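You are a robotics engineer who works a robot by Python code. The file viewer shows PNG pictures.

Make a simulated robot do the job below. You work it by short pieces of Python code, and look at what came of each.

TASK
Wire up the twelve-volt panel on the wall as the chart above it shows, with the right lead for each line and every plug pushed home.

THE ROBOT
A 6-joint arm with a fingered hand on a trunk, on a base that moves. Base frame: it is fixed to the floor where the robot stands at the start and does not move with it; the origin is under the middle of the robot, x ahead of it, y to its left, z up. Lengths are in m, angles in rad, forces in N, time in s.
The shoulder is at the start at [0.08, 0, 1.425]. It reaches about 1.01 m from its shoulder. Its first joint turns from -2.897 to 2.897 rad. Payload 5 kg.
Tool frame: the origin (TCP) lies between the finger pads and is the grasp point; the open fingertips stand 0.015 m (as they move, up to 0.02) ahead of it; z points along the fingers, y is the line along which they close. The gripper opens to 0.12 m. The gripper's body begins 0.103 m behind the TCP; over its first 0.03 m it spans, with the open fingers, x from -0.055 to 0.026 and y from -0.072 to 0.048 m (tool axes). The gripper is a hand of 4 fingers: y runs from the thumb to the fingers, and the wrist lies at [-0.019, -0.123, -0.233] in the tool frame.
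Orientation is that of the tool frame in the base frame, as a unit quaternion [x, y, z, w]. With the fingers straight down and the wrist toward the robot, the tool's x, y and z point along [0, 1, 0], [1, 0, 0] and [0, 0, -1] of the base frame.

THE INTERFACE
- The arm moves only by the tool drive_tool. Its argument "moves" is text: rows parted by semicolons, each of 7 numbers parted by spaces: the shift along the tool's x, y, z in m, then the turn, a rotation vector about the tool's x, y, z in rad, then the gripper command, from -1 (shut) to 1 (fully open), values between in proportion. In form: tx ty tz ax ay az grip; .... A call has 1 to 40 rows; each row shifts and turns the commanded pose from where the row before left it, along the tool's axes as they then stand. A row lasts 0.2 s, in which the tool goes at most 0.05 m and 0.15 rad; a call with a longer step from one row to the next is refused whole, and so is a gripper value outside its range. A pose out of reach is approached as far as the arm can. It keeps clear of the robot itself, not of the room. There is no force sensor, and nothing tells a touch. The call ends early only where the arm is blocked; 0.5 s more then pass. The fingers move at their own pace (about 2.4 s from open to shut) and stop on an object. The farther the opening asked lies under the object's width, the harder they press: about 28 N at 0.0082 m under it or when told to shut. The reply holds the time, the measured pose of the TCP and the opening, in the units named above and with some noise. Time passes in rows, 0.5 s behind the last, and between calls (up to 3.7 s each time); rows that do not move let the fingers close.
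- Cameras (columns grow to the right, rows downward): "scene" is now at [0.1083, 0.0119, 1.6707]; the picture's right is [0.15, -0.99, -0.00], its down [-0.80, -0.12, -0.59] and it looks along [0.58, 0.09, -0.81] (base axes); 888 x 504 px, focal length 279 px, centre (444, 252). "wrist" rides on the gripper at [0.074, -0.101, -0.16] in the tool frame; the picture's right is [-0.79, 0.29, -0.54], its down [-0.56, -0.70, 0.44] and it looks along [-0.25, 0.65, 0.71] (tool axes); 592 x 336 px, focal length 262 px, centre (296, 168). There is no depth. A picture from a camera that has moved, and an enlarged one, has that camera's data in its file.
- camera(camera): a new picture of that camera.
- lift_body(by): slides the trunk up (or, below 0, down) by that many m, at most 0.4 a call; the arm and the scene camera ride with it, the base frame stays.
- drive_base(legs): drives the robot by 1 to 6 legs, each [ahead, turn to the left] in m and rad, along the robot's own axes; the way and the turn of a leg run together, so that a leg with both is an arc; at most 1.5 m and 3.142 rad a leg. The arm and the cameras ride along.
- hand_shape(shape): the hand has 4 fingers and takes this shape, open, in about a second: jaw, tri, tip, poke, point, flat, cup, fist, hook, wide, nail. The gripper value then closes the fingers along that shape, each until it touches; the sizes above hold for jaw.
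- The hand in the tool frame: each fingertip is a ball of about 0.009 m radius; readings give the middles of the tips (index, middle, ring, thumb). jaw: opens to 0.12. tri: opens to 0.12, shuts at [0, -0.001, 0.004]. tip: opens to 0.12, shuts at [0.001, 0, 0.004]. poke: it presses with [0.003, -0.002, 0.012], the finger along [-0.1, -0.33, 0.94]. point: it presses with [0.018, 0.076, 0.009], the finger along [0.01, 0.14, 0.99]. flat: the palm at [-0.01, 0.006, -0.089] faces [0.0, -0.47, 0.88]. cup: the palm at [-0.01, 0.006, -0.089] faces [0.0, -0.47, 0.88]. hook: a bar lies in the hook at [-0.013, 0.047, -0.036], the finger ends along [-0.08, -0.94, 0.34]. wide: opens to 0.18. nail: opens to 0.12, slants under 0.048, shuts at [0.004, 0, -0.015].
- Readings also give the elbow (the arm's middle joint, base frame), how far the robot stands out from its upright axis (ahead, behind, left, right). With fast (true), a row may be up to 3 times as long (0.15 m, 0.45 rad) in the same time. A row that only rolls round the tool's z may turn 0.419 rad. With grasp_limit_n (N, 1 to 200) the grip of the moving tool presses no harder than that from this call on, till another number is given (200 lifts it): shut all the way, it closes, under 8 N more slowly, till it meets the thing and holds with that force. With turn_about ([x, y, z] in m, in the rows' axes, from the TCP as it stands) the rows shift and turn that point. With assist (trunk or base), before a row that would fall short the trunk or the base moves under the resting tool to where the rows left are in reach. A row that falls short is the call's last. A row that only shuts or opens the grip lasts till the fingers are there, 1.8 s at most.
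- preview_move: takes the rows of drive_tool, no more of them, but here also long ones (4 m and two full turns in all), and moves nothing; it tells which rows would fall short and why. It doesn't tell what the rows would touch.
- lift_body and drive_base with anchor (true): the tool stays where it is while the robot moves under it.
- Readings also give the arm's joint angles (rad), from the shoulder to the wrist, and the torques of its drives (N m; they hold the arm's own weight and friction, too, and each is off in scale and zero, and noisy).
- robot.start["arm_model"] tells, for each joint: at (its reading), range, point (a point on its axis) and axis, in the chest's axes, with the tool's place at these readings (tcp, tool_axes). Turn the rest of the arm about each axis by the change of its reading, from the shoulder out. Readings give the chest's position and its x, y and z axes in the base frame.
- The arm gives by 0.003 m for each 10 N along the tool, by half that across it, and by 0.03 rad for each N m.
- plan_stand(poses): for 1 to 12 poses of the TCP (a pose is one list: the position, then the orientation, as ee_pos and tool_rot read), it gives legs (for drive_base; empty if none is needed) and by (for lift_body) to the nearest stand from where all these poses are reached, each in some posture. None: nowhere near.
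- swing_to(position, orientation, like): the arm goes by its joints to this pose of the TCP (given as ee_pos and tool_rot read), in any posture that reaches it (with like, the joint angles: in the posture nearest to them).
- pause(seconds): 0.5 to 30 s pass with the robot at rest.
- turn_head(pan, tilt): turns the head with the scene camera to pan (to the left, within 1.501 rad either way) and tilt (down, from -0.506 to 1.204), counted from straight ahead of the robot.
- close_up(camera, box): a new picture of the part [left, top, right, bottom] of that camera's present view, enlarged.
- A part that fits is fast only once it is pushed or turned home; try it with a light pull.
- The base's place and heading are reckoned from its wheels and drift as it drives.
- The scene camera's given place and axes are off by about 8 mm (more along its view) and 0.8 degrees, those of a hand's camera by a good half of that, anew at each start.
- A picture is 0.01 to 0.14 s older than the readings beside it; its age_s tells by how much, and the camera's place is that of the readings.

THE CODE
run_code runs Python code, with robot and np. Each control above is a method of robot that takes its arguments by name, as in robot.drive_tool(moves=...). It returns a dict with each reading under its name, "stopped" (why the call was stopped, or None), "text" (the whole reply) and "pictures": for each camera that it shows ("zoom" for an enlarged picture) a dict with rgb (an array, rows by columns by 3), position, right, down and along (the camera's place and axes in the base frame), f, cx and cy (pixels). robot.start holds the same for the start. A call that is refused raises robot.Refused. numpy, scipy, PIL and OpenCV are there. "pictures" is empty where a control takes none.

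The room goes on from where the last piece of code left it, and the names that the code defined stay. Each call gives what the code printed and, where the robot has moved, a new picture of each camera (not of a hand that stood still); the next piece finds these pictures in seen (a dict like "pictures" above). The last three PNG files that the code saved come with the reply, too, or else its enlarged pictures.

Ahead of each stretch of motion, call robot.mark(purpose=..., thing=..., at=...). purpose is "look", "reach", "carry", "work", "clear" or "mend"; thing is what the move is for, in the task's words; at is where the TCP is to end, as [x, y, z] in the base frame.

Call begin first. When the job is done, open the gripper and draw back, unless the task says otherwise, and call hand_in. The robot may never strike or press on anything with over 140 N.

Request:
begin()

```text
The code runs in /workdir/runs/start0.
time: 0.0
ee_pos: [0.5196, -0.2921, 0.9773]
tool_rot: [0.707, 0.707, 0.0, 0.0]
opening: 0.1198
shape: jaw
fingertips: [[0.0075, 0.0675, 0.0028], [-0.0141, 0.0689, 0.005], [-0.0362, 0.0686, -0.0002], [0.0001, -0.0689, 0.0019]]
joint angles: [0.777, 0.269, 0.0, 1.929, 0.438, -1.693, -0.609]
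joint torques: [-2.29, 19.39, -1.67, 11.66, 0.66, 0.92, -0.19]
elbow: [0.1859, -0.1, 1.0402]
trunk travel left (down, up): [-0.704, 0.136]
robot x, y, heading: [0.0028, 0.0027, -0.002]
stands out: [0.611, 0.296, 0.338, 0.365]
chest position: [0.0001, -0.0007, 1.4237]
chest axes: [[1.0, 0.0, -0.0001], [0.0, 1.0, 0.0001], [0.0001, -0.0001, 1.0]]
head pan, tilt: [0.154, 0.944]
at 0 s; pictures: scene, wrist
```

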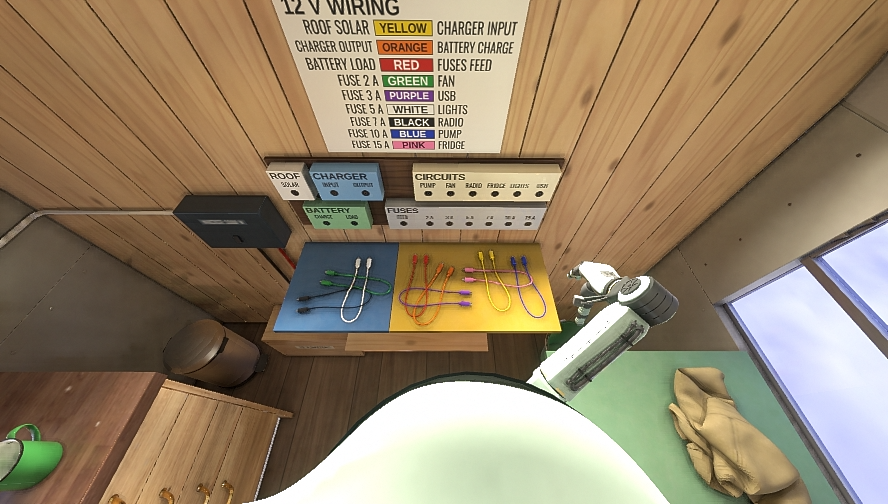

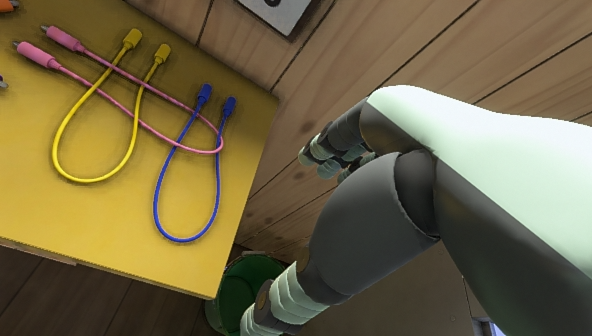

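```python
import json
print({k:v for k,v in robot.start.items() if k not in ('pictures','text')})
for k,p in robot.start['pictures'].items():
    print(k,{a:b for a,b in p.items() if a!='rgb'})
r1=robot.close_up(camera='scene',box=[260,0,560,170])
r2=robot.close_up(camera='scene',box=[260,150,410,235])
r3=robot.close_up(camera='scene',box=[400,150,570,246])
for r in (r1,r2,r3):
    print(r['text']); print({a:(b if a!='rgb' else b.shape) for a,b in r['pictures']['zoom'].items()})
```

```text
{'stopped': None, 'time': 0.0, 'ee_pos': [0.5196, -0.2921, 0.9773], 'tool_rot': [0.707, 0.707, 0.0, 0.0], 'opening': 0.1198, 'shape': 'jaw', 'fingertips': [[0.0075, 0.0675, 0.0028], [-0.0141, 0.0689, 0.005], [-0.0362, 0.0686, -0.0002], [0.0001, -0.0689, 0.0019]], 'joint angles': [0.777, 0.269, 0.0, 1.929, 0.438, -1.693, -0.609], 'joint torques': [-2.29, 19.39, -1.67, 11.66, 0.66, 0.92, -0.19], 'elbow': [0.1859, -0.1, 1.0402], 'trunk travel left (down, up)': [-0.704, 0.136], 'robot x, y, heading': [0.0028, 0.0027, -0.002], 'stands out': [0.611, 0.296, 0.338, 0.365], 'chest position': [0.0001, -0.0007, 1.4237], 'chest axes': [[1.0, 0.0, -0.0001], [0.0, 1.0, 0.0001], [0.0001, -0.0001, 1.0]], 'head pan, tilt': [0.154, 0.944], 'arm_model': {'at': [0.7772, 0.26948, 0.0, 1.92841, 0.43878, -1.69227, -0.60895], 'range': [[-2.86234, 2.86234], [-1.15192, 2.16421], [0.0, 0.0], [0.03491, 2.56563], [-2.86234, 2.86234], [-2.00713, 2.00713], [-3.00197, 3.00197]], 'point': [[0.0799, 0.0001, 0.1051], [0.0799, 0.0001, 0.0001], [0.1031, -0.0227, -0.1176], [0.1838, -0.1021, -0.382], [0.2628, -0.1798, -0.3495], [0.3962, -0.311, -0.2139], [0.4383, -0.311, -0.2698]], 'axis': [[0.0001, -0.0001, -1.0], [-0.7012, -0.7129, 0.0], [0.0, 0.0, 0.0], [-0.7012, -0.7129, 0.0], [0.5772, -0.5678, 0.5869], [-0.4571, -0.8202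, -0.3439], [0.6018, -0.0004, -0.7987]], 'slides': [False, False, False, False, False, False, False], 'tcp': [0.5191, -0.2917, -0.4469], 'tool_axes': [[0.0003, 1.0, -0.0003], [1.0, -0.0003, -0.0001], [-0.0001, -0.0003, -1.0]]}}
scene {'position': array([0.1083, 0.0119, 1.6707]), 'right': array([ 1.523e-01, -9.883e-01, -1.000e-04]), 'down': array([-0.8008, -0.1234, -0.5861]), 'along': array([ 0.5792,  0.0894, -0.8102]), 'f': 279.0, 'cx': 444.0, 'cy': 252.0, 'age_s': 0.037}
wrist {'position': array([ 0.4177, -0.2178,  1.1356]), 'right': array([ 0.2891, -0.7887,  0.5427]), 'down': array([-0.7007, -0.5606, -0.4414]), 'along': array([ 0.6523, -0.2526, -0.7146]), 'f': 261.6, 'cx': 296.0, 'cy': 168.0, 'age_s': 0.048}
2.96 times; it has an f, cx and cy of its own
{'position': array([0.1083, 0.0119, 1.6707]), 'right': array([ 1.523e-01, -9.883e-01, -1.000e-04]), 'down': array([-0.8008, -0.1234, -0.5861]), 'along': array([ 0.5792,  0.0894, -0.8102]), 'f': 826.0, 'cx': 544.6, 'cy': 745.9, 'age_s': 0.037, 'rgb': (504, 888, 3)}
5.92 times; it has an f, cx and cy of its own
{'position': array([0.1083, 0.0119, 1.6707]), 'right': array([ 1.523e-01, -9.883e-01, -1.000e-04]), 'down': array([-0.8008, -0.1234, -0.5861]), 'along': array([ 0.5792,  0.0894, -0.8102]), 'f': 1652.0, 'cx': 1089.3, 'cy': 604.2, 'age_s': 0.037, 'rgb': (504, 888, 3)}
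5.22 times; it has an f, cx and cy of its own
{'position': array([0.1083, 0.0119, 1.6707]), 'right': array([ 1.523e-01, -9.883e-01, -1.000e-04]), 'down': array([-0.8008, -0.1234, -0.5861]), 'along': array([ 0.5792,  0.0894, -0.8102]), 'f': 1457.6, 'cx': 229.8, 'cy': 534.1, 'age_s': 0.037, 'rgb': (504, 888, 3)}
at 0 s; pictures: 002_zoom.png, 003_zoom.png, 004_zoom.png
```

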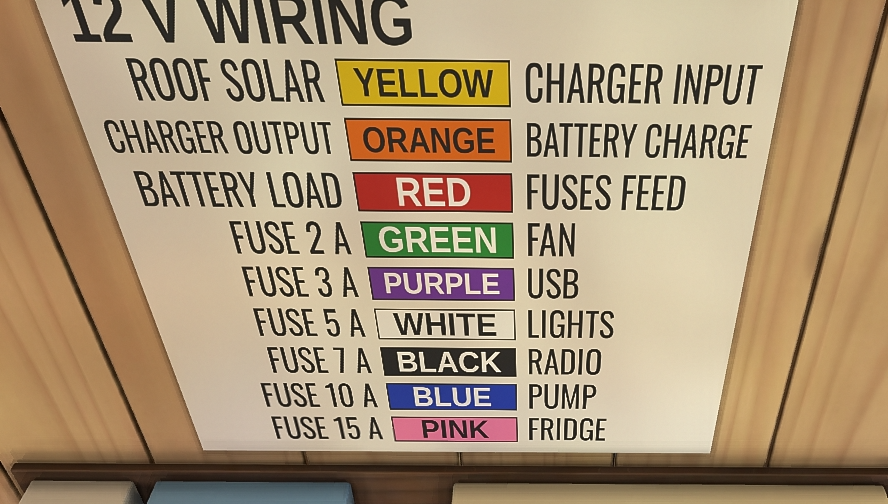

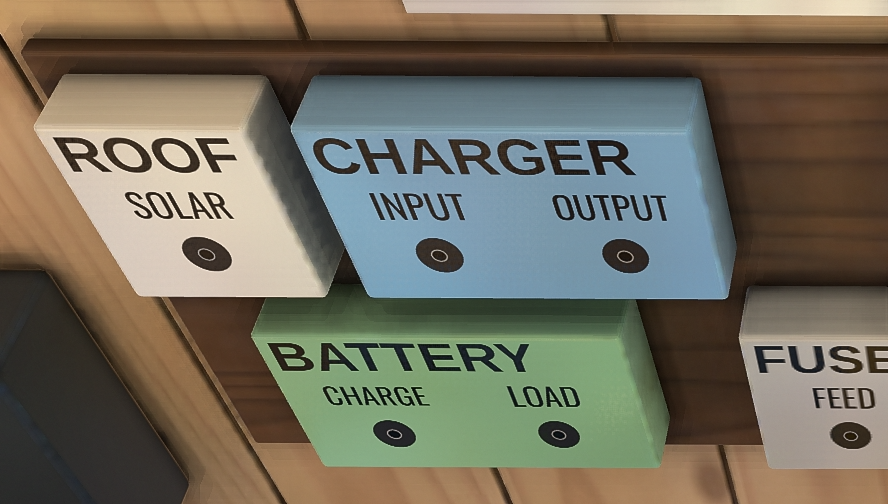

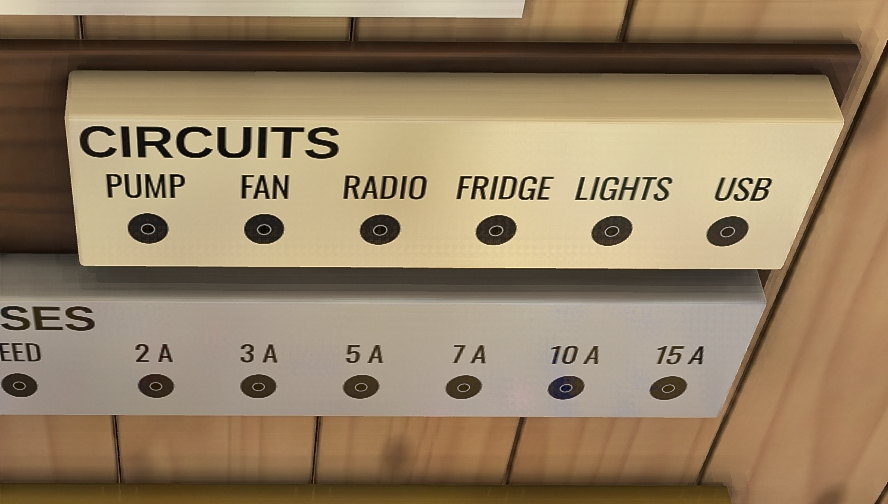

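```python
r4=robot.close_up(camera='scene',box=[270,240,430,335])
r5=robot.close_up(camera='scene',box=[390,240,570,340])
r6=robot.close_up(camera='wrist',box=[0,0,300,170])
```

```text
at 0 s; pictures: 005_zoom.png, 006_zoom.png, 007_zoom.png
```

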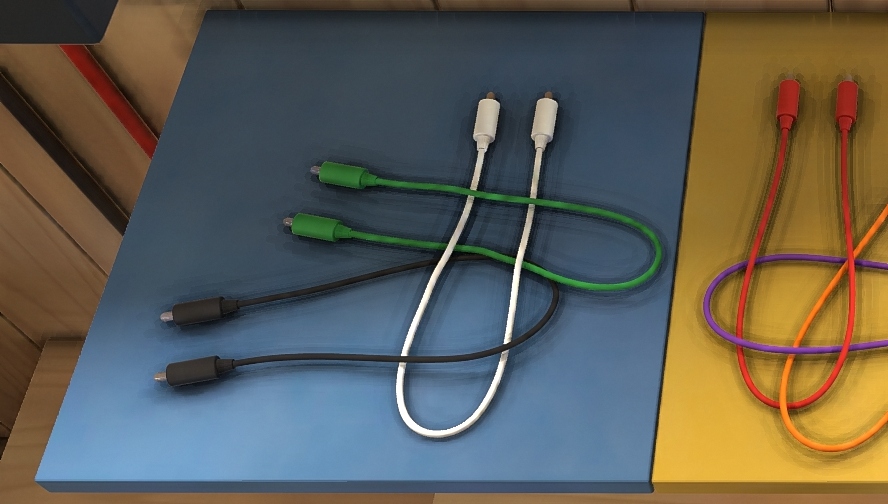

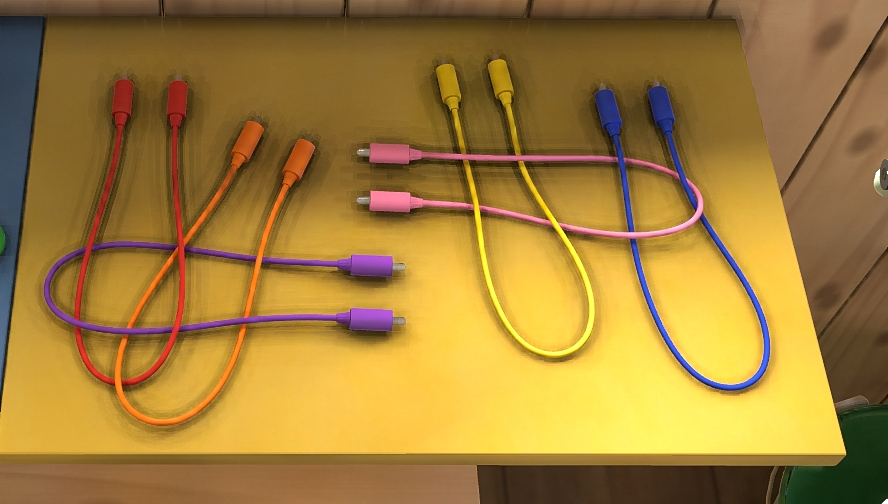

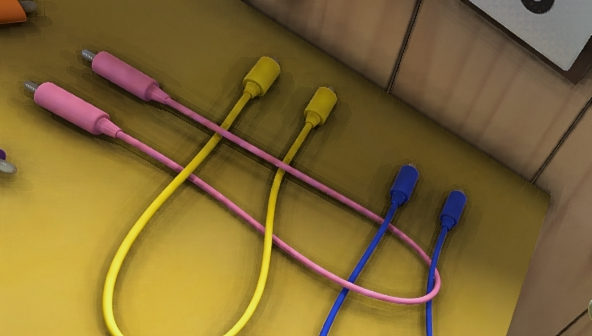

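```python
from scipy.spatial.transform import Rotation as Rot
from PIL import Image
import cv2
np.set_printoptions(precision=4,suppress=True,linewidth=150)
def ray(p,u,v):
    d=p['along']+p['right']*(u-p['cx'])/p['f']+p['down']*(v-p['cy'])/p['f']
    return np.array(p['position']),d/np.linalg.norm(d)
def proj(p,X):
    d=np.array(X)-p['position']; z=d@p['along']
    return np.array([p['cx']+p['f']*(d@p['right'])/z,p['cy']+p['f']*(d@p['down'])/z])
def tri(*rays):
    A=np.zeros((3,3));b=np.zeros(3)
    for o,d in rays:
        M=np.eye(3)-np.outer(d,d);A+=M;b+=M@o
    X=np.linalg.solve(A,b)
    return X,[round(float(np.linalg.norm(np.cross(X-o,d))),4) for o,d in rays]
def hit(p,u,v,n,c):
    o,d=ray(p,u,v);n=np.array(n,float);return o+d*(c-o@n)/(d@n)
def onz(p,u,v,z): return hit(p,u,v,[0,0,1],z)
Z=lambda r:r['pictures']['zoom']
z1,z2,z3,z4,z5,z6=map(Z,(r1,r2,r3,r4,r5,r6))
S0=robot.start['pictures']['scene'];W0=robot.start['pictures']['wrist']
for nm,a,b in [('pinkU tip',(358,152),(83,55)),('pinkL tip',(358,201),(26,88)),('pinkU back',(421,155),(166,99)),('pinkL back',(421,204),(118,134)),
  ('yelL',(448,81),(262,76)),('yelR',(500,76),(321,105)),('blueL',(607,105),(405,183)),('blueR',(659,102),(453,206)),('corner',(738,18),(550,195))]:
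    print(nm,*tri(ray(z5,*a),ray(z6,*b)))
print(tri(ray(z5,845,455),ray(W0,212,298)))
print('15A',tri(ray(z3,668,388),ray(W0,272,-4)))
print('fuse corner',tri(ray(z3,717,417),ray(W0,287,37)))
```

```text
pinkU tip [0.6421 0.0274 0.8322] [0.0009, 0.0009]
pinkL tip [0.6031 0.0229 0.8306] [0.0013, 0.0013]
pinkU back [ 0.6456 -0.0177  0.8356] [0.002, 0.002]
pinkL back [ 0.6078 -0.0212  0.8324] [0.0025, 0.0025]
yelL [ 0.7119 -0.0317  0.835 ] [0.0005, 0.0005]
yelR [ 0.7213 -0.0696  0.8367] [0.0007, 0.0007]
blueL [ 0.7053 -0.1479  0.8389] [0.0005, 0.0005]
blueR [ 0.7105 -0.1846  0.8436] [0.0007, 0.0007]
corner [ 0.7956 -0.243   0.8442] [0.0014, 0.0014]
(array([ 0.4792, -0.3048,  0.8038]), [0.0041, 0.0041])
15A (array([ 0.7412, -0.1627,  0.9952]), [0.0012, 0.0012])
fuse corner (array([ 0.7489, -0.2004,  0.9656]), [0.0012, 0.0012])
at 0 s; pictures: none, as the robot has not moved
```

```python
zt=0.825
pts={'BL':onz(z4,205,11,zt),'FL':onz(z4,36,481,zt),'FM':onz(z4,652,484,zt),'BM':onz(z4,704,13,zt),'BR':onz(z5,738,18,zt),'FR':onz(z5,845,455,zt)}
for k,v in pts.items():print(k,v)
for a,b in [('BL','BR'),('FL','FR')]:
    d=pts[a]-pts[b];print(np.arctan2(-d[0],d[1]),np.linalg.norm(d))
for a,b in [('BL','FL'),('BM','FM'),('BR','FR')]:
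    d=pts[a]-pts[b];print(np.arctan2(d[1],d[0]),np.linalg.norm(d))
th=0.16
n=np.array([np.cos(th),np.sin(th),0]);l=np.array([-np.sin(th),np.cos(th),0]);up=np.array([0,0,1.])
Wf=np.array([n,l,up])
for k,v in pts.items():print(k,Wf@v)
c=n@np.array([0.7412,-0.1627,0.9952]);print(c)
sock_px={'SOLAR':(z2,207,254),'INPUT':(z2,440,255),'OUTPUT':(z2,625,256),'CHARGE':(z2,394,433),'LOAD':(z2,559,434),'FEED':(z2,850,436),
'PUMP':(z3,148,228),'FAN':(z3,264,229),'RADIO':(z3,380,229),'FRIDGE':(z3,496,230),'LIGHTS':(z3,611,231),'USB':(z3,727,231),
'2A':(z3,155,386),'3A':(z3,258,386),'5A':(z3,361,387),'7A':(z3,463,387),'10A':(z3,566,388),'15A':(z3,668,388)}
for k,(p,u,v) in sock_px.items():print(k,Wf@hit(p,u,v,n,c))
AM=robot.start['arm_model']
q0=np.array(AM['at']);Pj=np.array(AM['point']);Aj=np.array(AM['axis']);rng=np.array(AM['range'])
def fk(q,chest=np.array([0,0,1.4237]),pts=False):
    R=np.eye(3);t=np.zeros(3);out=[]
    for i in range(7):
        out.append(R@Pj[i]+t+chest)
        if i==2: continue
        Ri=Rot.from_rotvec(Aj[i]/np.linalg.norm(Aj[i])*(q[i]-q0[i])).as_matrix()
        t=t+R@(Pj[i]-Ri@Pj[i]);R=R@Ri
    p=R@np.array(AM['tcp'])+t+chest;Rt=R@np.array(AM['tool_axes']).T
    return (p,Rt,np.array(out)) if pts else (p,Rt)
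print(fk(q0,pts=True))
print(fk(np.zeros(7),pts=True))
r7=robot.close_up(camera='scene',box=[520,240,700,400])
```

```text
BL [0.6781 0.6401 0.825 ]
FL [0.3339 0.5841 0.825 ]
FM [0.3871 0.227  0.825 ]
BM [0.7313 0.2827 0.825 ]
BR [ 0.8128 -0.2502  0.825 ]
FR [ 0.4686 -0.3007  0.825 ]
0.1500833124286467 0.9004362007485662
0.15109128666035218 0.8950378715867401
0.1612145006105918 0.3487453785518559
0.16024903926747416 0.3486949958985116
0.14572215727389076 0.34782490620930634
BL [0.7714 0.5239 0.825 ]
FL [0.4227 0.5234 0.825 ]
FM [0.4183 0.1625 0.825 ]
BM [0.767  0.1626 0.825 ]
BR [ 0.7625 -0.3765  0.825 ]
FR [ 0.4147 -0.3716  0.825 ]
0.7058117902218768
SOLAR [0.7058 0.409  1.133 ]
INPUT [0.7058 0.2991 1.1317]
OUTPUT [0.7058 0.2115 1.1305]
CHARGE [0.7058 0.3637 1.0059]
LOAD [0.7058 0.2756 1.0044]
FEED [0.7058 0.1195 1.0015]
PUMP [0.7058 0.0346 1.1285]
FAN [ 0.7058 -0.0282  1.1274]
RADIO [ 0.7058 -0.0911  1.127 ]
FRIDGE [ 0.7058 -0.1543  1.1259]
LIGHTS [ 0.7058 -0.2171  1.1247]
USB [ 0.7058 -0.2804  1.1243]
2A [0.7058 0.0362 1.0006]
3A [ 0.7058 -0.0269  1.0001]
5A [ 0.7058 -0.0902  0.9986]
7A [ 0.7058 -0.1529  0.9981]
10A [ 0.7058 -0.2165  0.9967]
15A [ 0.7058 -0.2795  0.9962]
(array([ 0.5191, -0.2917,  0.9768]), array([[ 0.0003,  1.    , -0.0001],
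       [ 1.    , -0.0003, -0.0003],
       [-0.0003, -0.0001, -1.    ]]), array([[ 0.0799,  0.0001,  1.5288],
       [ 0.0799,  0.0001,  1.4238],
       [ 0.1031, -0.0227,  1.3061],
       [ 0.1838, -0.1021,  1.0417],
       [ 0.2628, -0.1798,  1.0742],
       [ 0.3962, -0.311 ,  1.2098],
       [ 0.4383, -0.311 ,  1.1539]]))
(array([0.0379, 0.0194, 0.4168]), array([[-0.0001,  0.7987, -0.6018],
       [ 1.    ,  0.0001, -0.0001],
       [-0.0001, -0.6018, -0.7987]]), array([[0.0799, 0.0001, 1.5288],
       [0.0799, 0.0001, 1.4238],
       [0.0799, 0.0001, 1.3017],
       [0.1186, 0.    , 1.0167],
       [0.0799, 0.    , 0.9079],
       [0.0799, 0.    , 0.6768],
       [0.0799, 0.    , 0.6068]]))
at 0 s; pictures: 008_zoom.png
```

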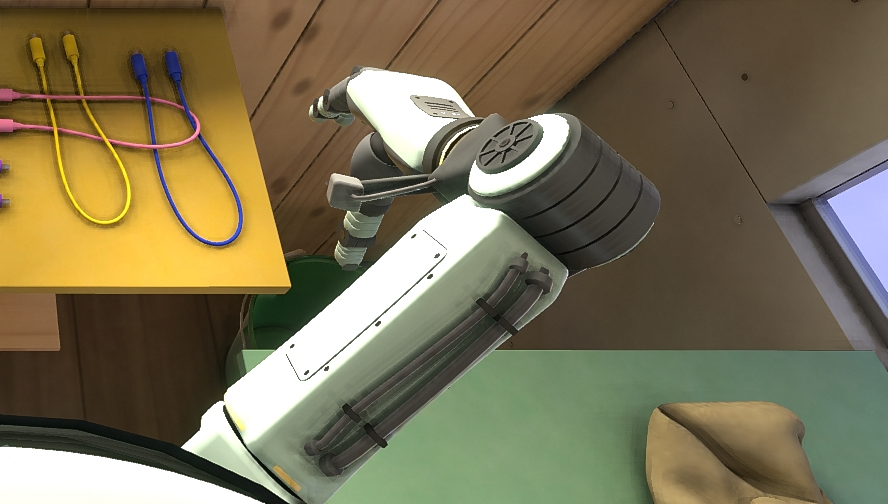

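```python
robot.mark(purpose='reach',thing='first plug',at=[0.5196,-0.2921,0.9773])
r=robot.hand_shape(shape='tip')
print(r['text'])
a=robot.close_up(camera='scene',box=[550,250,650,335])
b=robot.camera(camera='wrist')
print(b.keys())
```

```text
time: 0.9
ee_pos: [0.5195, -0.2922, 0.9774]
tool_rot: [0.707, 0.707, 0.0, 0.0]
opening: 0.1159
shape: tip
fingertips: [[0.0006, 0.064, 0.0048], [-0.0114, -0.0045, -0.0503], [-0.033, -0.0082, -0.063], [0.0002, -0.0696, 0.0022]]
joint angles: [0.777, 0.269, 0.0, 1.929, 0.438, -1.691, -0.609]
joint torques: [-2.22, 19.05, -1.6, 11.73, 0.75, 0.86, -0.22]
elbow: [0.1859, -0.1, 1.0402]
trunk travel left (down, up): [-0.704, 0.136]
robot x, y, heading: [0.0028, 0.0027, -0.002]
stands out: [0.595, 0.296, 0.338, 0.365]
chest position: [0.0, -0.0007, 1.4237]
chest axes: [[1.0, 0.0, 0.0], [0.0, 1.0, 0.0001], [0.0, -0.0001, 1.0]]
head pan, tilt: [0.154, 0.944]
dict_keys(['stopped', 'text', 'taken', 'pictures'])
at 1 s; pictures: scene, wrist, 010_zoom.png
```

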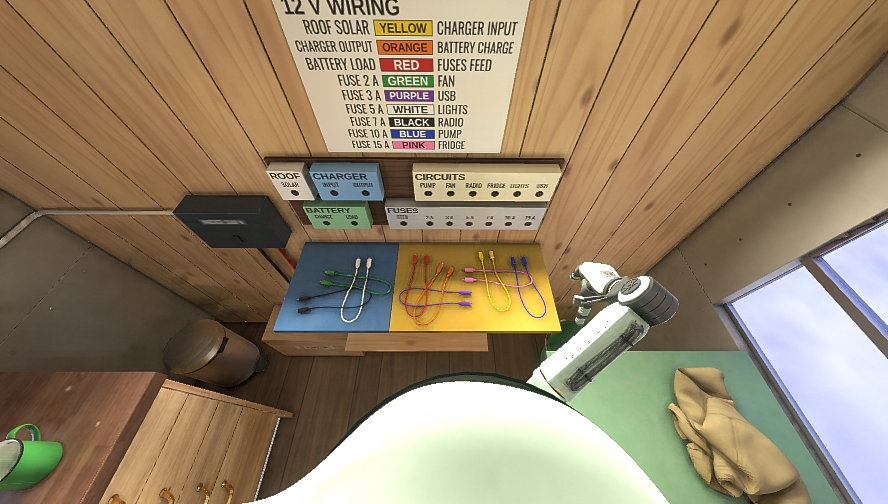

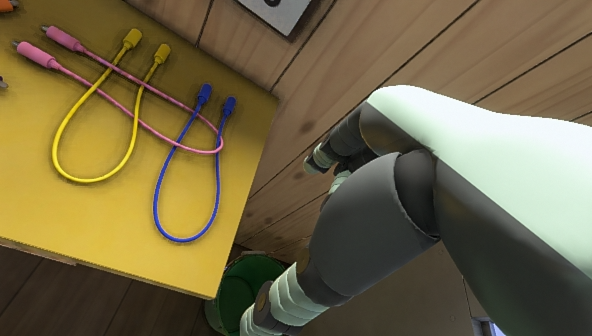

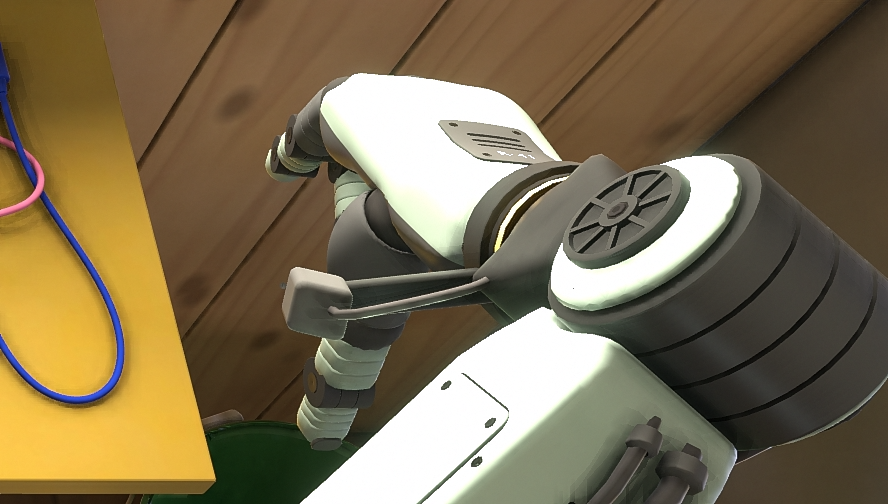

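```python
from scipy.optimize import least_squares
th=0.155
n=np.array([np.cos(th),np.sin(th),0]);l=np.array([-np.sin(th),np.cos(th),0]);Wf=np.array([n,l,up])
W2B=lambda w:Wf.T@np.array(w,float)
B2W=lambda b:Wf@np.array(b,float)
idx=[0,1,3,4,5,6]
def ik(p,R,qs,chest=np.array([0,0,1.4237])):
    def f(x):
        q=np.zeros(7);q[idx]=x
        pp,RR=fk(q,chest)
        return np.r_[pp-p,0.3*Rot.from_matrix(RR@R.T).as_rotvec()]
    x0=np.clip(np.array(qs)[idx],rng[idx,0]+1e-3,rng[idx,1]-1e-3)
    s=least_squares(f,x0,bounds=(rng[idx,0],rng[idx,1]),xtol=1e-6,ftol=1e-8,max_nfev=60)
    q=np.zeros(7);q[idx]=s.x
    return q,np.linalg.norm(s.fun)
def graspR(yaw,a=np.radians(33),roll=0.):
    # yaw: plug direction in wall frame
    f=np.cos(yaw)*n+np.sin(yaw)*l
    x=f*np.cos(a)+up*np.sin(a);z=f*np.sin(a)-up*np.cos(a);y=np.cross(z,x)
    return Rot.from_rotvec(f*roll).as_matrix()@np.array([x,y,z]).T
plug_px={'white1':(z4,(491,93),(484,148)),'white2':(z4,(548,92),(541,147)),'green1':(z4,(311,170),(376,180)),'green2':(z4,(284,222),(351,233)),
'black1':(z4,(161,317),(238,304)),'black2':(z4,(154,378),(235,364)),'red1':(z5,(125,74),(120,125)),'red2':(z5,(178,74),(176,126)),
'orange1':(z5,(259,116),(236,165)),'orange2':(z5,(310,134),(287,185)),'purple1':(z5,(405,268),(338,264)),'purple2':(z5,(406,321),(337,318)),
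'pink1':(z5,(358,152),(421,155)),'pink2':(z5,(358,201),(421,204)),'yellow1':(z5,(444,59),(454,108)),'yellow2':(z5,(495,54),(507,103)),'blue1':(z5,(602,84),(615,135)),'blue2':(z5,(654,80),(668,131))}
for k,(p,a,b) in plug_px.items():
    A=B2W(onz(p,*a,0.833));B=B2W(onz(p,*b,0.833));d=A-B;yaw=np.arctan2(d[1],d[0])
    q,e=ik(W2B((A+B)/2),graspR(yaw),q0)
    print(k,(A+B)/2,round(np.degrees(yaw)),round(np.linalg.norm(d),4),q.round(2),round(e,4),B2W(fk(q,pts=True)[2][3]).round(2))
for k,(p,u,v) in sock_px.items():
    X=hit(p,u,v,n,0.706)
    q,e=ik(X-0.018*n,graspR(0),q0)
    print(k,B2W(X),q.round(2),round(e,4),B2W(fk(q,pts=True)[2][3]).round(2))
```

```text
white1 [0.6681 0.3034 0.833 ] 4 0.045 [-0.93  0.7   0.    0.63 -0.84 -1.47  2.62] 0.0 [0.29 0.19 1.14]
white2 [0.6688 0.2647 0.833 ] 3 0.045 [-0.88  0.6   0.    0.82 -0.84 -1.51  2.54] 0.0 [0.27 0.16 1.11]
green1 [0.6247 0.3911 0.833 ] 80 0.0456 [-0.77  0.28  0.    1.33 -0.17 -0.79  1.06] 0.0 [0.2  0.07 1.04]
green2 [0.5849 0.3985 0.833 ] 80 0.0461 [-0.84  0.21  0.    1.43 -0.24 -0.83  1.14] 0.0 [0.17 0.06 1.03]
black1 [0.526  0.4574 0.833 ] 101 0.0462 [-0.87  0.22  0.    1.42  0.11 -0.8   0.68] 0.0 [0.17 0.07 1.03]
black2 [0.4855 0.4487 0.833 ] 101 0.0474 [-0.91  0.13  0.    1.54  0.06 -0.83  0.74] 0.0 [0.14 0.05 1.02]
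red1 [0.6835 0.1001 0.833 ] -1 0.0456 [-0.63  0.37  0.    1.2  -0.83 -1.47  2.31] 0.0 [0.24 0.07 1.06]
red2 [0.6829 0.0599 0.833 ] 0 0.0465 [-0.55  0.3   0.    1.29 -0.82 -1.42  2.22] 0.0 [0.23 0.05 1.05]
orange1 [0.6473 0.0076 0.833 ] -21 0.045 [-0.53  0.35  0.    1.23 -0.83 -1.66  2.47] 0.0 [0.24 0.05 1.05]
orange2 [ 0.6311 -0.029   0.833 ] -22 0.0462 [-0.47  0.27  0.    1.34 -0.84 -1.65  2.41] 0.0 [0.22 0.03 1.04]
purple1 [ 0.5457 -0.0771  0.833 ] -94 0.0455 [-0.18  0.54  0.    0.91 -0.51 -2.01  3.  ] 0.1192 [ 0.32 -0.01  1.09]
purple2 [ 0.5062 -0.0753  0.833 ] -93 0.0457 [-0.19  0.4   0.    1.09 -0.54 -2.01  3.  ] 0.1229 [ 0.27 -0.01  1.06]
pink1 [ 0.6358 -0.0942  0.833 ] 87 0.0451 [ 0.32  0.25  0.    1.38  0.75 -1.22 -0.33] 0.0 [ 0.2  -0.07  1.04]
pink2 [ 0.5953 -0.092   0.833 ] 87 0.0441 [ 0.36  0.15  0.    1.51  0.75 -1.27 -0.34] 0.0 [ 0.17 -0.06  1.03]
yellow1 [ 0.6973 -0.1418  0.833 ] 5 0.0447 [-0.11  0.21  0.    1.42 -0.66 -1.09  1.79] 0.0 [ 0.2  -0.02  1.03]
yellow2 [ 0.7018 -0.1809  0.833 ] 6 0.045 [-0.03  0.23  0.    1.4  -0.61 -1.03  1.7 ] 0.0 [ 0.21 -0.03  1.04]
blue1 [ 0.6738 -0.257   0.833 ] 4 0.0452 [ 0.13  0.21  0.    1.43 -0.53 -0.97  1.57] 0.0 [ 0.2  -0.05  1.03]
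blue2 [ 0.6773 -0.2961  0.833 ] 3 0.0454 [ 0.21  0.25  0.    1.37 -0.49 -0.92  1.51] 0.0 [ 0.21 -0.06  1.04]
SOLAR [0.706  0.4141 1.131 ] [-1.02  1.1   0.    0.7  -0.87 -1.91  2.38] 0.0 [0.33 0.28 1.27]
INPUT [0.706  0.3035 1.1302] [-0.91  0.83  0.    1.27 -0.95 -2.    2.06] 0.0 [0.32 0.21 1.18]
OUTPUT [0.706  0.2155 1.1294] [-0.8   0.7   0.    1.53 -0.96 -2.01  1.88] 0.0 [0.31 0.16 1.14]
CHARGE [0.706  0.3685 1.0037] [-0.98  0.91  0.    0.73 -0.84 -1.77  2.48] 0.0 [0.31 0.24 1.2 ]
LOAD [0.706  0.2799 1.0026] [-0.88  0.68  0.    1.17 -0.87 -1.83  2.25] 0.0 [0.29 0.18 1.13]
FEED [0.706  0.1232 1.0006] [-0.66  0.44  0.    1.58 -0.85 -1.78  1.98] 0.0 [0.26 0.09 1.07]
PUMP [0.706  0.0382 1.1282] [-0.51  0.52  0.    1.87 -0.87 -1.93  1.6 ] 0.0 [0.3  0.07 1.09]
FAN [ 0.706  -0.0246  1.1273] [-0.39  0.49  0.    1.93 -0.81 -1.89  1.52] 0.0 [0.3  0.04 1.08]
RADIO [ 0.706  -0.0876  1.1272] [-0.26  0.47  0.    1.97 -0.73 -1.84  1.45] 0.0 [0.3  0.01 1.08]
FRIDGE [ 0.706  -0.1506  1.1264] [-0.12  0.46  0.    1.97 -0.65 -1.79  1.37] 0.0 [ 0.3  -0.02  1.08]
LIGHTS [ 0.706  -0.2132  1.1255] [ 0.01  0.47  0.    1.95 -0.56 -1.73  1.31] 0.0 [ 0.3  -0.05  1.08]
USB [ 0.706  -0.2763  1.1254] [ 0.14  0.5   0.    1.9  -0.47 -1.67  1.25] 0.0 [ 0.3  -0.08  1.09]
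2A [0.706  0.0398 1.0002] [-0.51  0.36  0.    1.71 -0.81 -1.72  1.85] 0.0 [0.25 0.05 1.06]
3A [ 0.706  -0.0234  1.    ] [-0.39  0.32  0.    1.77 -0.76 -1.66  1.76] 0.0 [0.24 0.03 1.05]
5A [ 0.706  -0.0866  0.9989] [-0.26  0.3   0.    1.8  -0.7  -1.59  1.67] 0.0 [0.23 0.   1.05]
7A [ 0.706  -0.1492  0.9988] [-0.12  0.29  0.    1.81 -0.63 -1.52  1.58] 0.0 [ 0.23 -0.02  1.04]
10A [ 0.706  -0.2127  0.9977] [ 0.01  0.3   0.    1.79 -0.55 -1.45  1.49] 0.0 [ 0.24 -0.04  1.05]
15A [ 0.706  -0.2754  0.9975] [ 0.14  0.33  0.    1.74 -0.48 -1.38  1.4 ] 0.0 [ 0.24 -0.06  1.05]
at 1 s; pictures: none, as the robot has not moved
```

```python
from scipy.spatial.transform import Slerp
from scipy.interpolate import CubicSpline, PchipInterpolator
class St: pass
st=St(); st.p=np.array([0.5196,-0.2921,0.9773]); st.R=Rot.from_quat([0.70711,0.70711,0,0]).as_matrix(); st.g=1.0; st.r=r
def meas(r=None):
    r=r or st.r
    return np.array(r['ee_pos']),Rot.from_quat(r['tool_rot']).as_matrix()
G=lambda w: w/0.06-1
def make_rows(poses,p0=None,R0=None):
    p=st.p if p0 is None else p0;R=st.R if R0 is None else R0;rows=[]
    for (p1,R1,g) in poses:
        rows.append(np.r_[R.T@(p1-p),Rot.from_matrix(R.T@R1).as_rotvec(),g]);p,R=p1,R1
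    return rows
fmt=lambda rows:'; '.join(' '.join('%.6f'%x for x in row) for row in rows)
def path(wps,v=0.04,w=0.12,ease=True,minrows=1):
    # wps: list of (p,R,g); smooth path from the commanded pose through them
    P=[st.p]+[np.array(x[0],float) for x in wps];Rs=[st.R]+[x[1] for x in wps];Gs=[st.g]+[x[2] for x in wps]
    T=[0]
    for i in range(1,len(P)):
        T.append(T[-1]+max(np.linalg.norm(P[i]-P[i-1])/v,Rot.from_matrix(Rs[i-1].T@Rs[i]).magnitude()/w,1e-3))
    T=np.array(T);sp=PchipInterpolator(T,np.array([B2W(x) for x in P]));sl=Slerp(T,Rot.from_matrix(np.array(Rs)))
    N=max(minrows,int(np.ceil(T[-1]*(1.15 if ease else 1))))
    while True:
        u=np.arange(1,N+1)/N
        if ease and N>3:
            k=np.minimum(1,np.minimum(np.arange(1,N+1),np.arange(N,0,-1))/2.5);u=np.cumsum(k)/k.sum()
        t=np.clip(u*T[-1],0,T[-1])
        out=[(W2B(sp(x)),sl(x).as_matrix(),float(np.interp(x,T,Gs))) for x in t]
        rows=make_rows(out)
        if max(np.linalg.norm(x[:3]) for x in rows)<0.049 and max(np.linalg.norm(x[3:6]) for x in rows)<0.147: return out
        N+=1
def run(poses,show=True,**kw):
    for i in range(0,len(poses),40):
        ch=poses[i:i+40]
        r=robot.drive_tool(moves=fmt(make_rows(ch)),**kw);st.r=r
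        st.p,st.R,st.g=ch[-1]
        p,R=meas()
        if r['stopped']:
            print('STOPPED',r['stopped']);print(r['text']);st.p,st.R=p,R;return r
    if show: rep()
    return r
def rep():
    r=st.r;p,R=meas()
    print('t',r['time'],'W',B2W(p),'err mm',(B2W(p-st.p)*1000).round(1),'rot err',(Wf@Rot.from_matrix(R@st.R.T).as_rotvec()).round(4),'open',r['opening'],'q',np.round(r['joint angles'],2),'chestz',r['chest position'][2])
def go(wps,v=0.04,w=0.12,ease=True,minrows=1,**kw): return run(path(wps,v,w,ease,minrows),**kw)
def prev(poses):
    return robot.preview_move(moves=fmt(make_rows(poses[:40])))['text']
def chk(poses,q=None):
    q=np.array(st.r['joint angles']) if q is None else q;ch=np.array(st.r['chest position']);out=[]
    for p,R,g in poses:
        q,e=ik(p,R,q,ch);out.append(np.r_[q,e])
    return np.array(out)
def zoom(cam,u,v,k=6):
    Wd,Hd=(888,504) if cam=='scene' else (592,336)
    w=Wd/k;h=Hd/k;x0=float(np.clip(u-w/2,0,Wd-w));y0=float(np.clip(v-h/2,0,Hd-h))
    return Z(robot.close_up(camera=cam,box=[x0,y0,x0+w,y0+h]))
def save(img,name):
    Image.fromarray(np.ascontiguousarray(img)).save(name)
Rred=graspR(0)
wp=[(W2B([0.50,-0.20,1.02]),Slerp([0,1],Rot.from_matrix([st.R,Rred]))(0.35).as_matrix(),0.5),(W2B([0.56,-0.02,1.0]),Slerp([0,1],Rot.from_matrix([st.R,Rred]))(0.75).as_matrix(),-0.1),(W2B([0.62,0.10,0.92]),Rred,G(0.026))]
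ps=path(wp);print(len(ps));print(prev(ps));print(chk(ps)[::3])
zz=zoom('scene',450,208);print(zz['rgb'].shape,zz['f'],zz['cx'],zz['cy'])
# camera mount from readings
p,R=meas();w=b['pictures']['wrist']
print(R.T@(w['position']-p),R.T@w['right'],R.T@w['down'],R.T@w['along'],b['taken'])
```

```text
16
every row is in reach
fingertips at the last pose, as now bent (base frame): [[0.61, 0.132, 0.916], [0.56, 0.193, 0.955], [0.535, 0.193, 0.955], [0.587, 0.264, 0.918]]
[[ 0.7551  0.2452  0.      1.9798  0.4248 -1.6924 -0.5413  0.    ]
 [ 0.541   0.0854  0.      2.2658  0.2402 -1.6513 -0.0682  0.    ]
 [ 0.1548 -0.0471  0.      2.3884 -0.1387 -1.5608  0.5083  0.    ]
 [-0.2894 -0.0341  0.      2.2909 -0.567  -1.6102  1.1523  0.    ]
 [-0.5743  0.094   0.      2.0054 -0.7966 -1.7106  1.6923  0.    ]
 [-0.69    0.2229  0.      1.6661 -0.8441 -1.717   2.0968  0.    ]]
(504, 888, 3) 1674.3 408.0 516.0
Traceback (most recent call last):
  File "code7", line 65, in <module>
    p,R=meas();w=b['pictures']['wrist']
                 ~^^^^^^^^^^^^
TypeError: tuple indices must be integers or slices, not str
at 1 s; pictures: scene, wrist, 014_zoom.png
```

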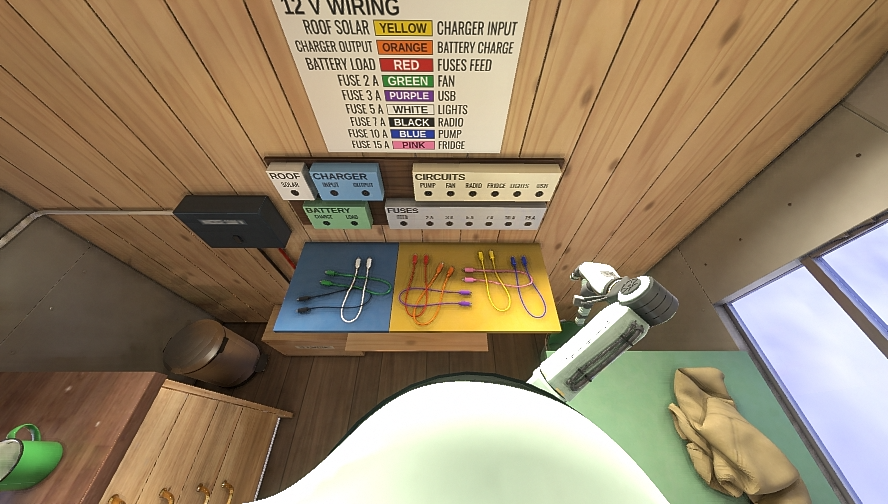

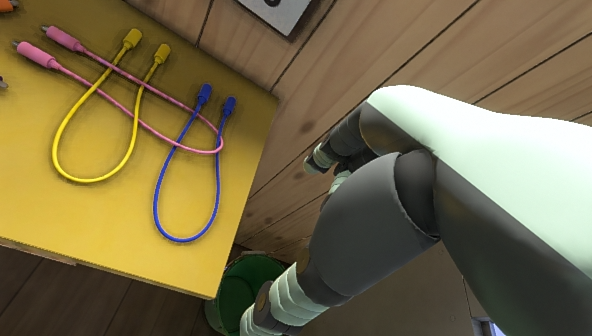

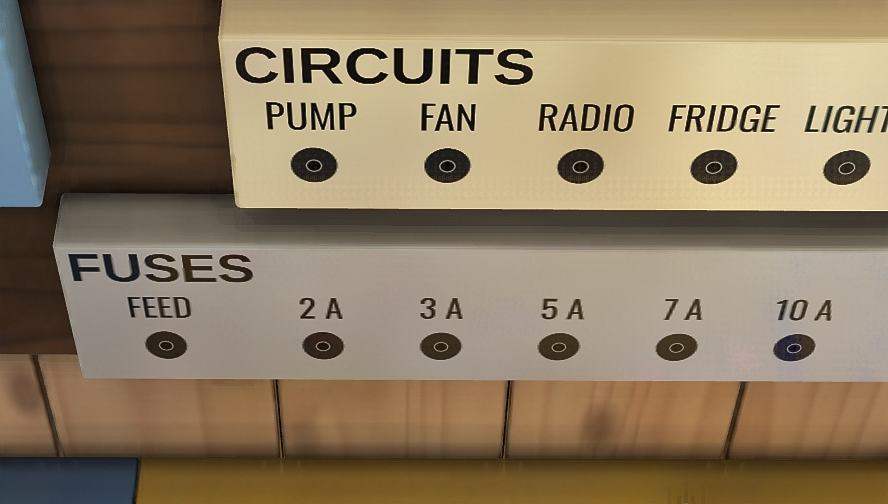

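```python
from scipy.ndimage import map_coordinates, gaussian_filter
p,R=meas();w=robot.camera(camera='wrist')['pictures']['wrist']
Mt0=R.T@(w['position']-p);MR0=R.T@np.array([w['right'],w['down'],w['along']]).T
print(Mt0,MR0)
SK={k:hit(p_,u,v,n,0.706) for k,(p_,u,v) in sock_px.items()}
def projN(p,X):
    d=np.asarray(X)-p['position'];z=d@p['along']
    return np.stack([p['cx']+p['f']*(d@p['right'])/z,p['cy']+p['f']*(d@p['down'])/z],-1)
def rectify(p,C,e1,e2,half=0.025,res=0.0002):
    s=np.arange(-half,half+1e-9,res);A,B=np.meshgrid(s,s)
    uv=projN(p,C+A[...,None]*e1+B[...,None]*e2)-0.5
    return cv2.remap(p['rgb'],uv[...,0].astype(np.float32),uv[...,1].astype(np.float32),cv2.INTER_LINEAR,borderValue=(255,0,255)),s
def find_sock(p,C,half=0.028):
    im,s=rectify(p,C,-l,-up,half);g=gaussian_filter(im.astype(float).mean(2),1)
    thr=0.5*(np.percentile(g,4)+np.median(g));m=(g<thr).astype(np.uint8)
    cs,_=cv2.findContours(m,cv2.RETR_EXTERNAL,cv2.CHAIN_APPROX_NONE);best=None
    for c_ in cs:
        A=cv2.contourArea(c_)
        if A<5000 or A>15000: continue
        e=cv2.fitEllipse(c_);fit=A/(np.pi*e[1][0]*e[1][1]/4)
        pts_=c_[:,0,:]-np.array(e[0]);an=np.radians(e[2]);x=pts_@[np.cos(an),np.sin(an)]/(e[1][0]/2);y=pts_@[-np.sin(an),np.cos(an)]/(e[1][1]/2)
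        dev=np.std(np.hypot(x,y))
        if dev<0.03 and (best is None or dev<best[1]): best=(e,dev)
    if best is None: return None,im
    e=best[0];X=C-l*(s[0]+e[0][0]*0.0002)-up*(s[0]+e[0][1]*0.0002)
    uv=proj(p,X);cv2.ellipse(im,e,(0,255,0),1)
    return dict(xy=np.array([(uv[0]-p['cx'])/p['f'],(uv[1]-p['cy'])/p['f']]),X=X,dia=np.array(e[1])*0.2,dev=best[1]),im
OBS=[]
def camR(p): 
    M=np.array([p['right'],p['down'],p['along']]).T;U,_,Vt=np.linalg.svd(M);return U@Vt
def obs_socks(cam,names=None,name='socks.png',k=None):
    full=robot.camera(camera=cam)['pictures'][cam];Hd,Wd=full['rgb'].shape[:2];ims=[]
    view=len(set(o['view'] for o in OBS))
    for nm in (names or SK):
        uv=proj(full,SK[nm]);dz=(SK[nm]-full['position'])@full['along']
        if dz<0.03 or not(5<uv[0]<Wd-5 and 5<uv[1]<Hd-5): continue
        kk=k or float(np.clip(Hd/(0.07*full['f']/dz),1.5,6))
        zz=zoom(cam,*uv,kk);d,im=find_sock(zz,SK[nm]);cv2.putText(im,nm,(5,270),0,0.8,(255,0,0),2);ims.append(im)
        if d: OBS.append(dict(cam=cam,view=view,name=nm,xy=d['xy'],pos=np.array(zz['position']),R=camR(zz)));print(nm,B2W(d['X']),d['dia'].round(1),round(d['dev'],3))
    if ims:
        while len(ims)%6: ims.append(np.zeros_like(ims[0]))
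        save(cv2.resize(np.vstack([np.hstack(ims[i:i+6]) for i in range(0,len(ims),6)]),None,fx=0.6,fy=0.6),name)
obs_socks('scene')
# keep sharp pictures of the table from the start poses
TAB={'scene':[zoom('scene',u,v) for u,v in [(345,285),(440,285),(505,285)]],'w0':[zoom('wrist',u,v,4) for u,v in [(70,45),(170,70),(225,110),(215,290)]]}
```

```text
[ 0.0745 -0.1019 -0.1582] [[-0.7886 -0.5604 -0.2531]
 [ 0.2885 -0.7008  0.6525]
 [-0.543   0.4415  0.7143]]
SOLAR [0.706  0.4142 1.1308] [21.4 21.5] 0.007
INPUT [0.706  0.3036 1.1299] [21.4 21.5] 0.008
OUTPUT [0.706  0.2151 1.1292] [21.4 21.5] 0.007
CHARGE [0.706  0.3684 1.003 ] [21.3 21.5] 0.008
LOAD [0.706  0.2799 1.0022] [21.3 21.5] 0.008
FEED [0.706  0.1227 1.0009] [21.4 21.7] 0.009
PUMP [0.706  0.0382 1.1277] [21.4 21.6] 0.007
FAN [ 0.706  -0.0248  1.1272] [21.3 21.5] 0.007
RADIO [ 0.706  -0.0877  1.1267] [21.4 21.6] 0.007
FRIDGE [ 0.706  -0.1508  1.1261] [21.3 21.6] 0.007
LIGHTS [ 0.706  -0.2137  1.1256] [21.4 21.5] 0.006
USB [ 0.706  -0.2767  1.125 ] [21.4 21.7] 0.006
2A [0.706  0.0391 1.0001] [21.5 21.6] 0.008
3A [ 0.706  -0.0237  0.9996] [21.5 21.7] 0.008
5A [ 0.706  -0.0867  0.999 ] [21.6 21.7] 0.01
7A [ 0.706  -0.1497  0.9984] [21.5 21.7] 0.009
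10A [ 0.706  -0.2127  0.9979] [21.5 21.7] 0.008
15A [ 0.706  -0.2756  0.9973] [21.5 21.9] 0.008
at 1 s; pictures: socks.png
```

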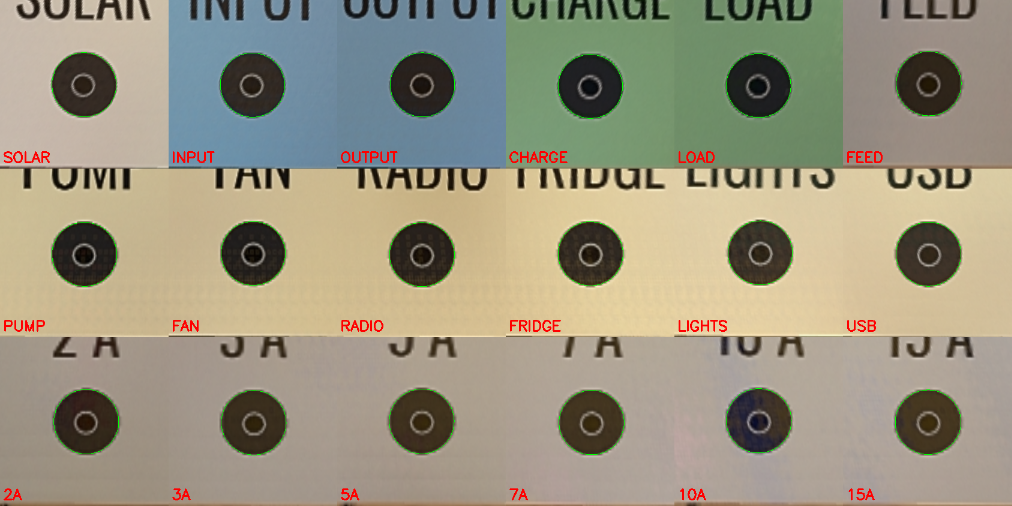

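```python
def wcam(p,R,Mt=None,MR=None):
    Mt=Mt0 if Mt is None else Mt;MR=MR0 if MR is None else MR
    C=R@MR
    return dict(position=p+R@Mt,right=C[:,0],down=C[:,1],along=C[:,2],f=261.6,cx=296.,cy=168.)
def vis(p,R):
    c_=wcam(p,R);o={}
    for k,X in SK.items():
        uv=proj(c_,X)
        if (X-c_['position'])@c_['along']>0.03 and 10<uv[0]<580 and 10<uv[1]<326:o[k]=tuple(uv.round().astype(int).tolist())
    return o
sl=Slerp([0,1],Rot.from_matrix([st.R,Rred]))
wp=[(W2B([0.53,-0.20,1.05]),sl(0.3).as_matrix(),0.5),(W2B([0.58,-0.02,1.03]),sl(0.7).as_matrix(),-0.1),(W2B([0.63,0.10,0.92]),Rred,G(0.026))]
ps=path(wp)
for i,(p,R,g) in enumerate(ps): print(i,B2W(p).round(2),vis(p,R))
```

```text
0 [ 0.47 -0.36  0.99] {}
1 [ 0.48 -0.33  1.  ] {'15A': (269, 38)}
2 [ 0.5  -0.3   1.02] {'7A': (161, 13), '10A': (220, 43), '15A': (270, 68)}
3 [ 0.51 -0.27  1.04] {'5A': (100, 25), '7A': (170, 51), '10A': (227, 74), '15A': (275, 91)}
4 [ 0.52 -0.23  1.05] {'USB': (337, 19), '3A': (31, 39), '5A': (116, 63), '7A': (183, 81), '10A': (238, 96), '15A': (283, 109)}
5 [ 0.53 -0.2   1.05] {'LIGHTS': (295, 12), 'USB': (347, 33), '3A': (54, 76), '5A': (135, 91), '7A': (199, 102), '10A': (251, 112), '15A': (294, 119)}
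6 [ 0.54 -0.17  1.05] {'LIGHTS': (307, 23), 'USB': (354, 38), '3A': (76, 107), '5A': (155, 113), '7A': (216, 117), '10A': (265, 121), '15A': (305, 123)}
7 [ 0.55 -0.14  1.05] {'FRIDGE': (264, 16), 'LIGHTS': (319, 28), 'USB': (361, 37), '3A': (104, 131), '5A': (177, 128), '7A': (233, 126), '10A': (278, 124), '15A': (315, 122)}
8 [ 0.56 -0.1   1.04] {'RADIO': (213, 12), 'FRIDGE': (280, 21), 'LIGHTS': (329, 28), 'USB': (366, 32), '2A': (45, 161), '3A': (134, 147), '5A': (200, 137), '7A': (251, 129), '10A': (291, 123), '15A': (324, 117)}
9 [ 0.57 -0.07  1.04] {'FAN': (150, 14), 'RADIO': (236, 17), 'FRIDGE': (294, 20), 'LIGHTS': (336, 22), 'USB': (369, 23), '2A': (84, 177), '3A': (163, 155), '5A': (221, 139), '7A': (266, 127), '10A': (301, 117), '15A': (330, 109)}
10 [ 0.57 -0.04  1.03] {'PUMP': (64, 23), 'FAN': (180, 19), 'RADIO': (253, 16), 'FRIDGE': (303, 14), 'LIGHTS': (340, 13), 'USB': (368, 11), '2A': (120, 185), '3A': (189, 157), '5A': (239, 137), '7A': (278, 121), '10A': (309, 109), '15A': (334, 99)}
11 [ 0.58 -0.01  1.03] {'FEED': (30, 250), 'PUMP': (106, 27), 'FAN': (205, 16), '2A': (151, 185), '3A': (210, 153), '5A': (254, 130), '7A': (287, 112), '10A': (314, 98), '15A': (335, 86)}
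12 [0.59 0.02 1.01] {'FEED': (71, 244), '2A': (177, 174), '3A': (229, 139), '5A': (267, 115), '7A': (295, 96), '10A': (318, 81), '15A': (336, 69)}
13 [0.61 0.05 0.99] {'FEED': (105, 225), '2A': (199, 152), '3A': (244, 117), '5A': (276, 92), '7A': (301, 72), '10A': (320, 57), '15A': (336, 45)}
14 [0.62 0.07 0.96] {'FEED': (131, 194), '2A': (215, 120), '3A': (254, 85), '5A': (282, 61), '7A': (302, 42), '10A': (319, 28), '15A': (332, 17)}
15 [0.63 0.09 0.93] {'FEED': (147, 159), '2A': (224, 87), '3A': (258, 54), '5A': (283, 31), '7A': (301, 14)}
16 [0.63 0.1  0.92] {'FEED': (153, 139), '2A': (226, 68), '3A': (259, 36), '5A': (282, 15)}
at 1 s; pictures: none, as the robot has not moved
```

```python
robot.mark(purpose='reach',thing='red lead, first plug',at=W2B([0.685,0.10,0.834]).round(3).tolist())
run(ps[:6])
obs_socks('wrist')
TAB['w1']=[robot.camera(camera='wrist')['pictures']['wrist']]
```

```text
t 2.8 W [ 0.5279 -0.203   1.0519] err mm [-1.3 -0.4  1.9] rot err [ 0.0014 -0.0028 -0.0034] open 0.0894 q [ 0.34  0.14  0.    2.32  0.08 -1.71  0.17] chestz 1.4238
LIGHTS [ 0.706  -0.204   1.1232] [19.9 20.7] 0.021
USB [ 0.706  -0.264   1.1237] [20.5 20.7] 0.005
3A [ 0.706  -0.0241  1.0006] [20.6 20.7] 0.006
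5A [ 0.706  -0.0842  1.0009] [20.5 20.8] 0.006
7A [ 0.706  -0.1443  1.0013] [20.6 20.7] 0.006
10A [ 0.706  -0.2044  1.0016] [20.6 20.7] 0.006
15A [ 0.706  -0.2642  1.002 ] [20.5 20.8] 0.006
at 3 s; pictures: scene, wrist, socks.png
```

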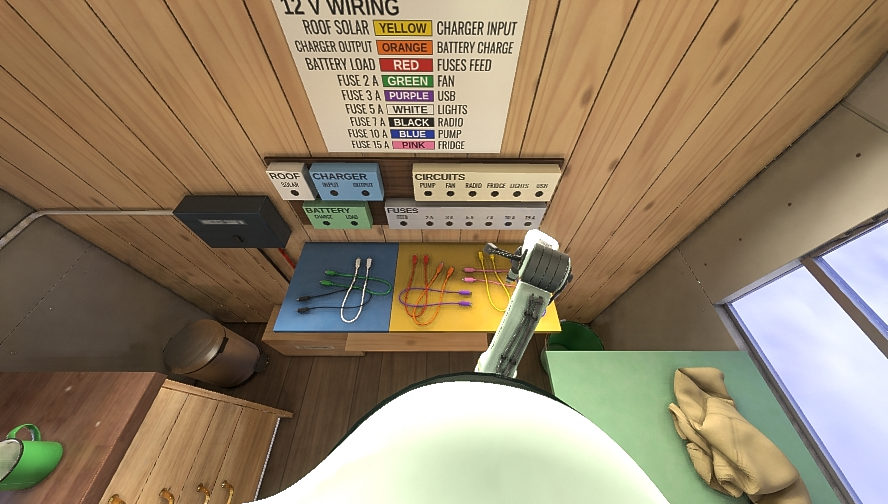

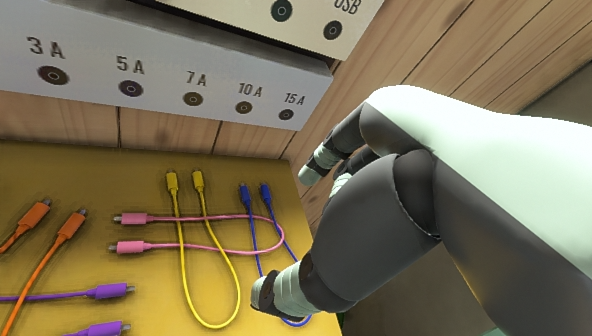

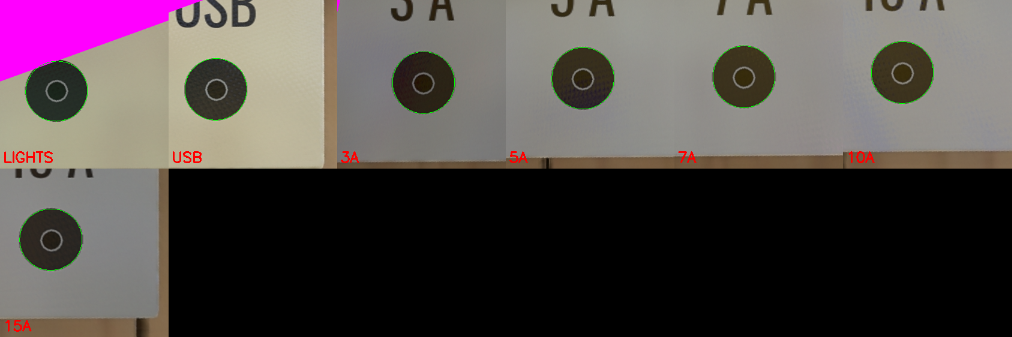

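```python
OBS[:]=[o for o in OBS if not(o['cam']=='wrist' and o['name']=='LIGHTS')]
print(np.array([o['pos'] for o in OBS if o['cam']=='wrist']))
TAB['w1']+= [zoom('wrist',u,v,5) for u,v in [(135,232),(185,185),(255,197),(55,220),(110,305)]]
save(TAB['w1'][1]['rgb'],'pinkz.png')
run(ps[6:11])
obs_socks('wrist')
TAB['w2']=[robot.camera(camera='wrist')['pictures']['wrist']]
```

```text
[[ 0.4636 -0.0298  1.2104]
 [ 0.4636 -0.0298  1.2104]
 [ 0.4636 -0.0298  1.2104]
 [ 0.4636 -0.0298  1.2104]
 [ 0.4636 -0.0298  1.2104]
 [ 0.4636 -0.0298  1.2104]]
t 4.2 W [ 0.575  -0.0378  1.0328] err mm [ 0.4 -1.1 -0.7] rot err [-0.0039  0.0021 -0.0063] open 0.0502 q [-0.31  0.07  0.    2.26 -0.58 -1.68  1.1 ] chestz 1.424
PUMP [0.706  0.0485 1.1256] [19.9 20. ] 0.005
FAN [ 0.706  -0.012   1.1239] [19.8 19.9] 0.005
RADIO [ 0.706  -0.0702  1.1242] [19.9 20. ] 0.006
2A [0.706  0.0453 1.0051] [20. 20.] 0.006
3A [ 0.706  -0.0128  1.0054] [20.  20.1] 0.006
5A [ 0.706  -0.0711  1.0057] [20.1 20.1] 0.006
at 4 s; pictures: scene, wrist, pinkz.png, socks.png
```

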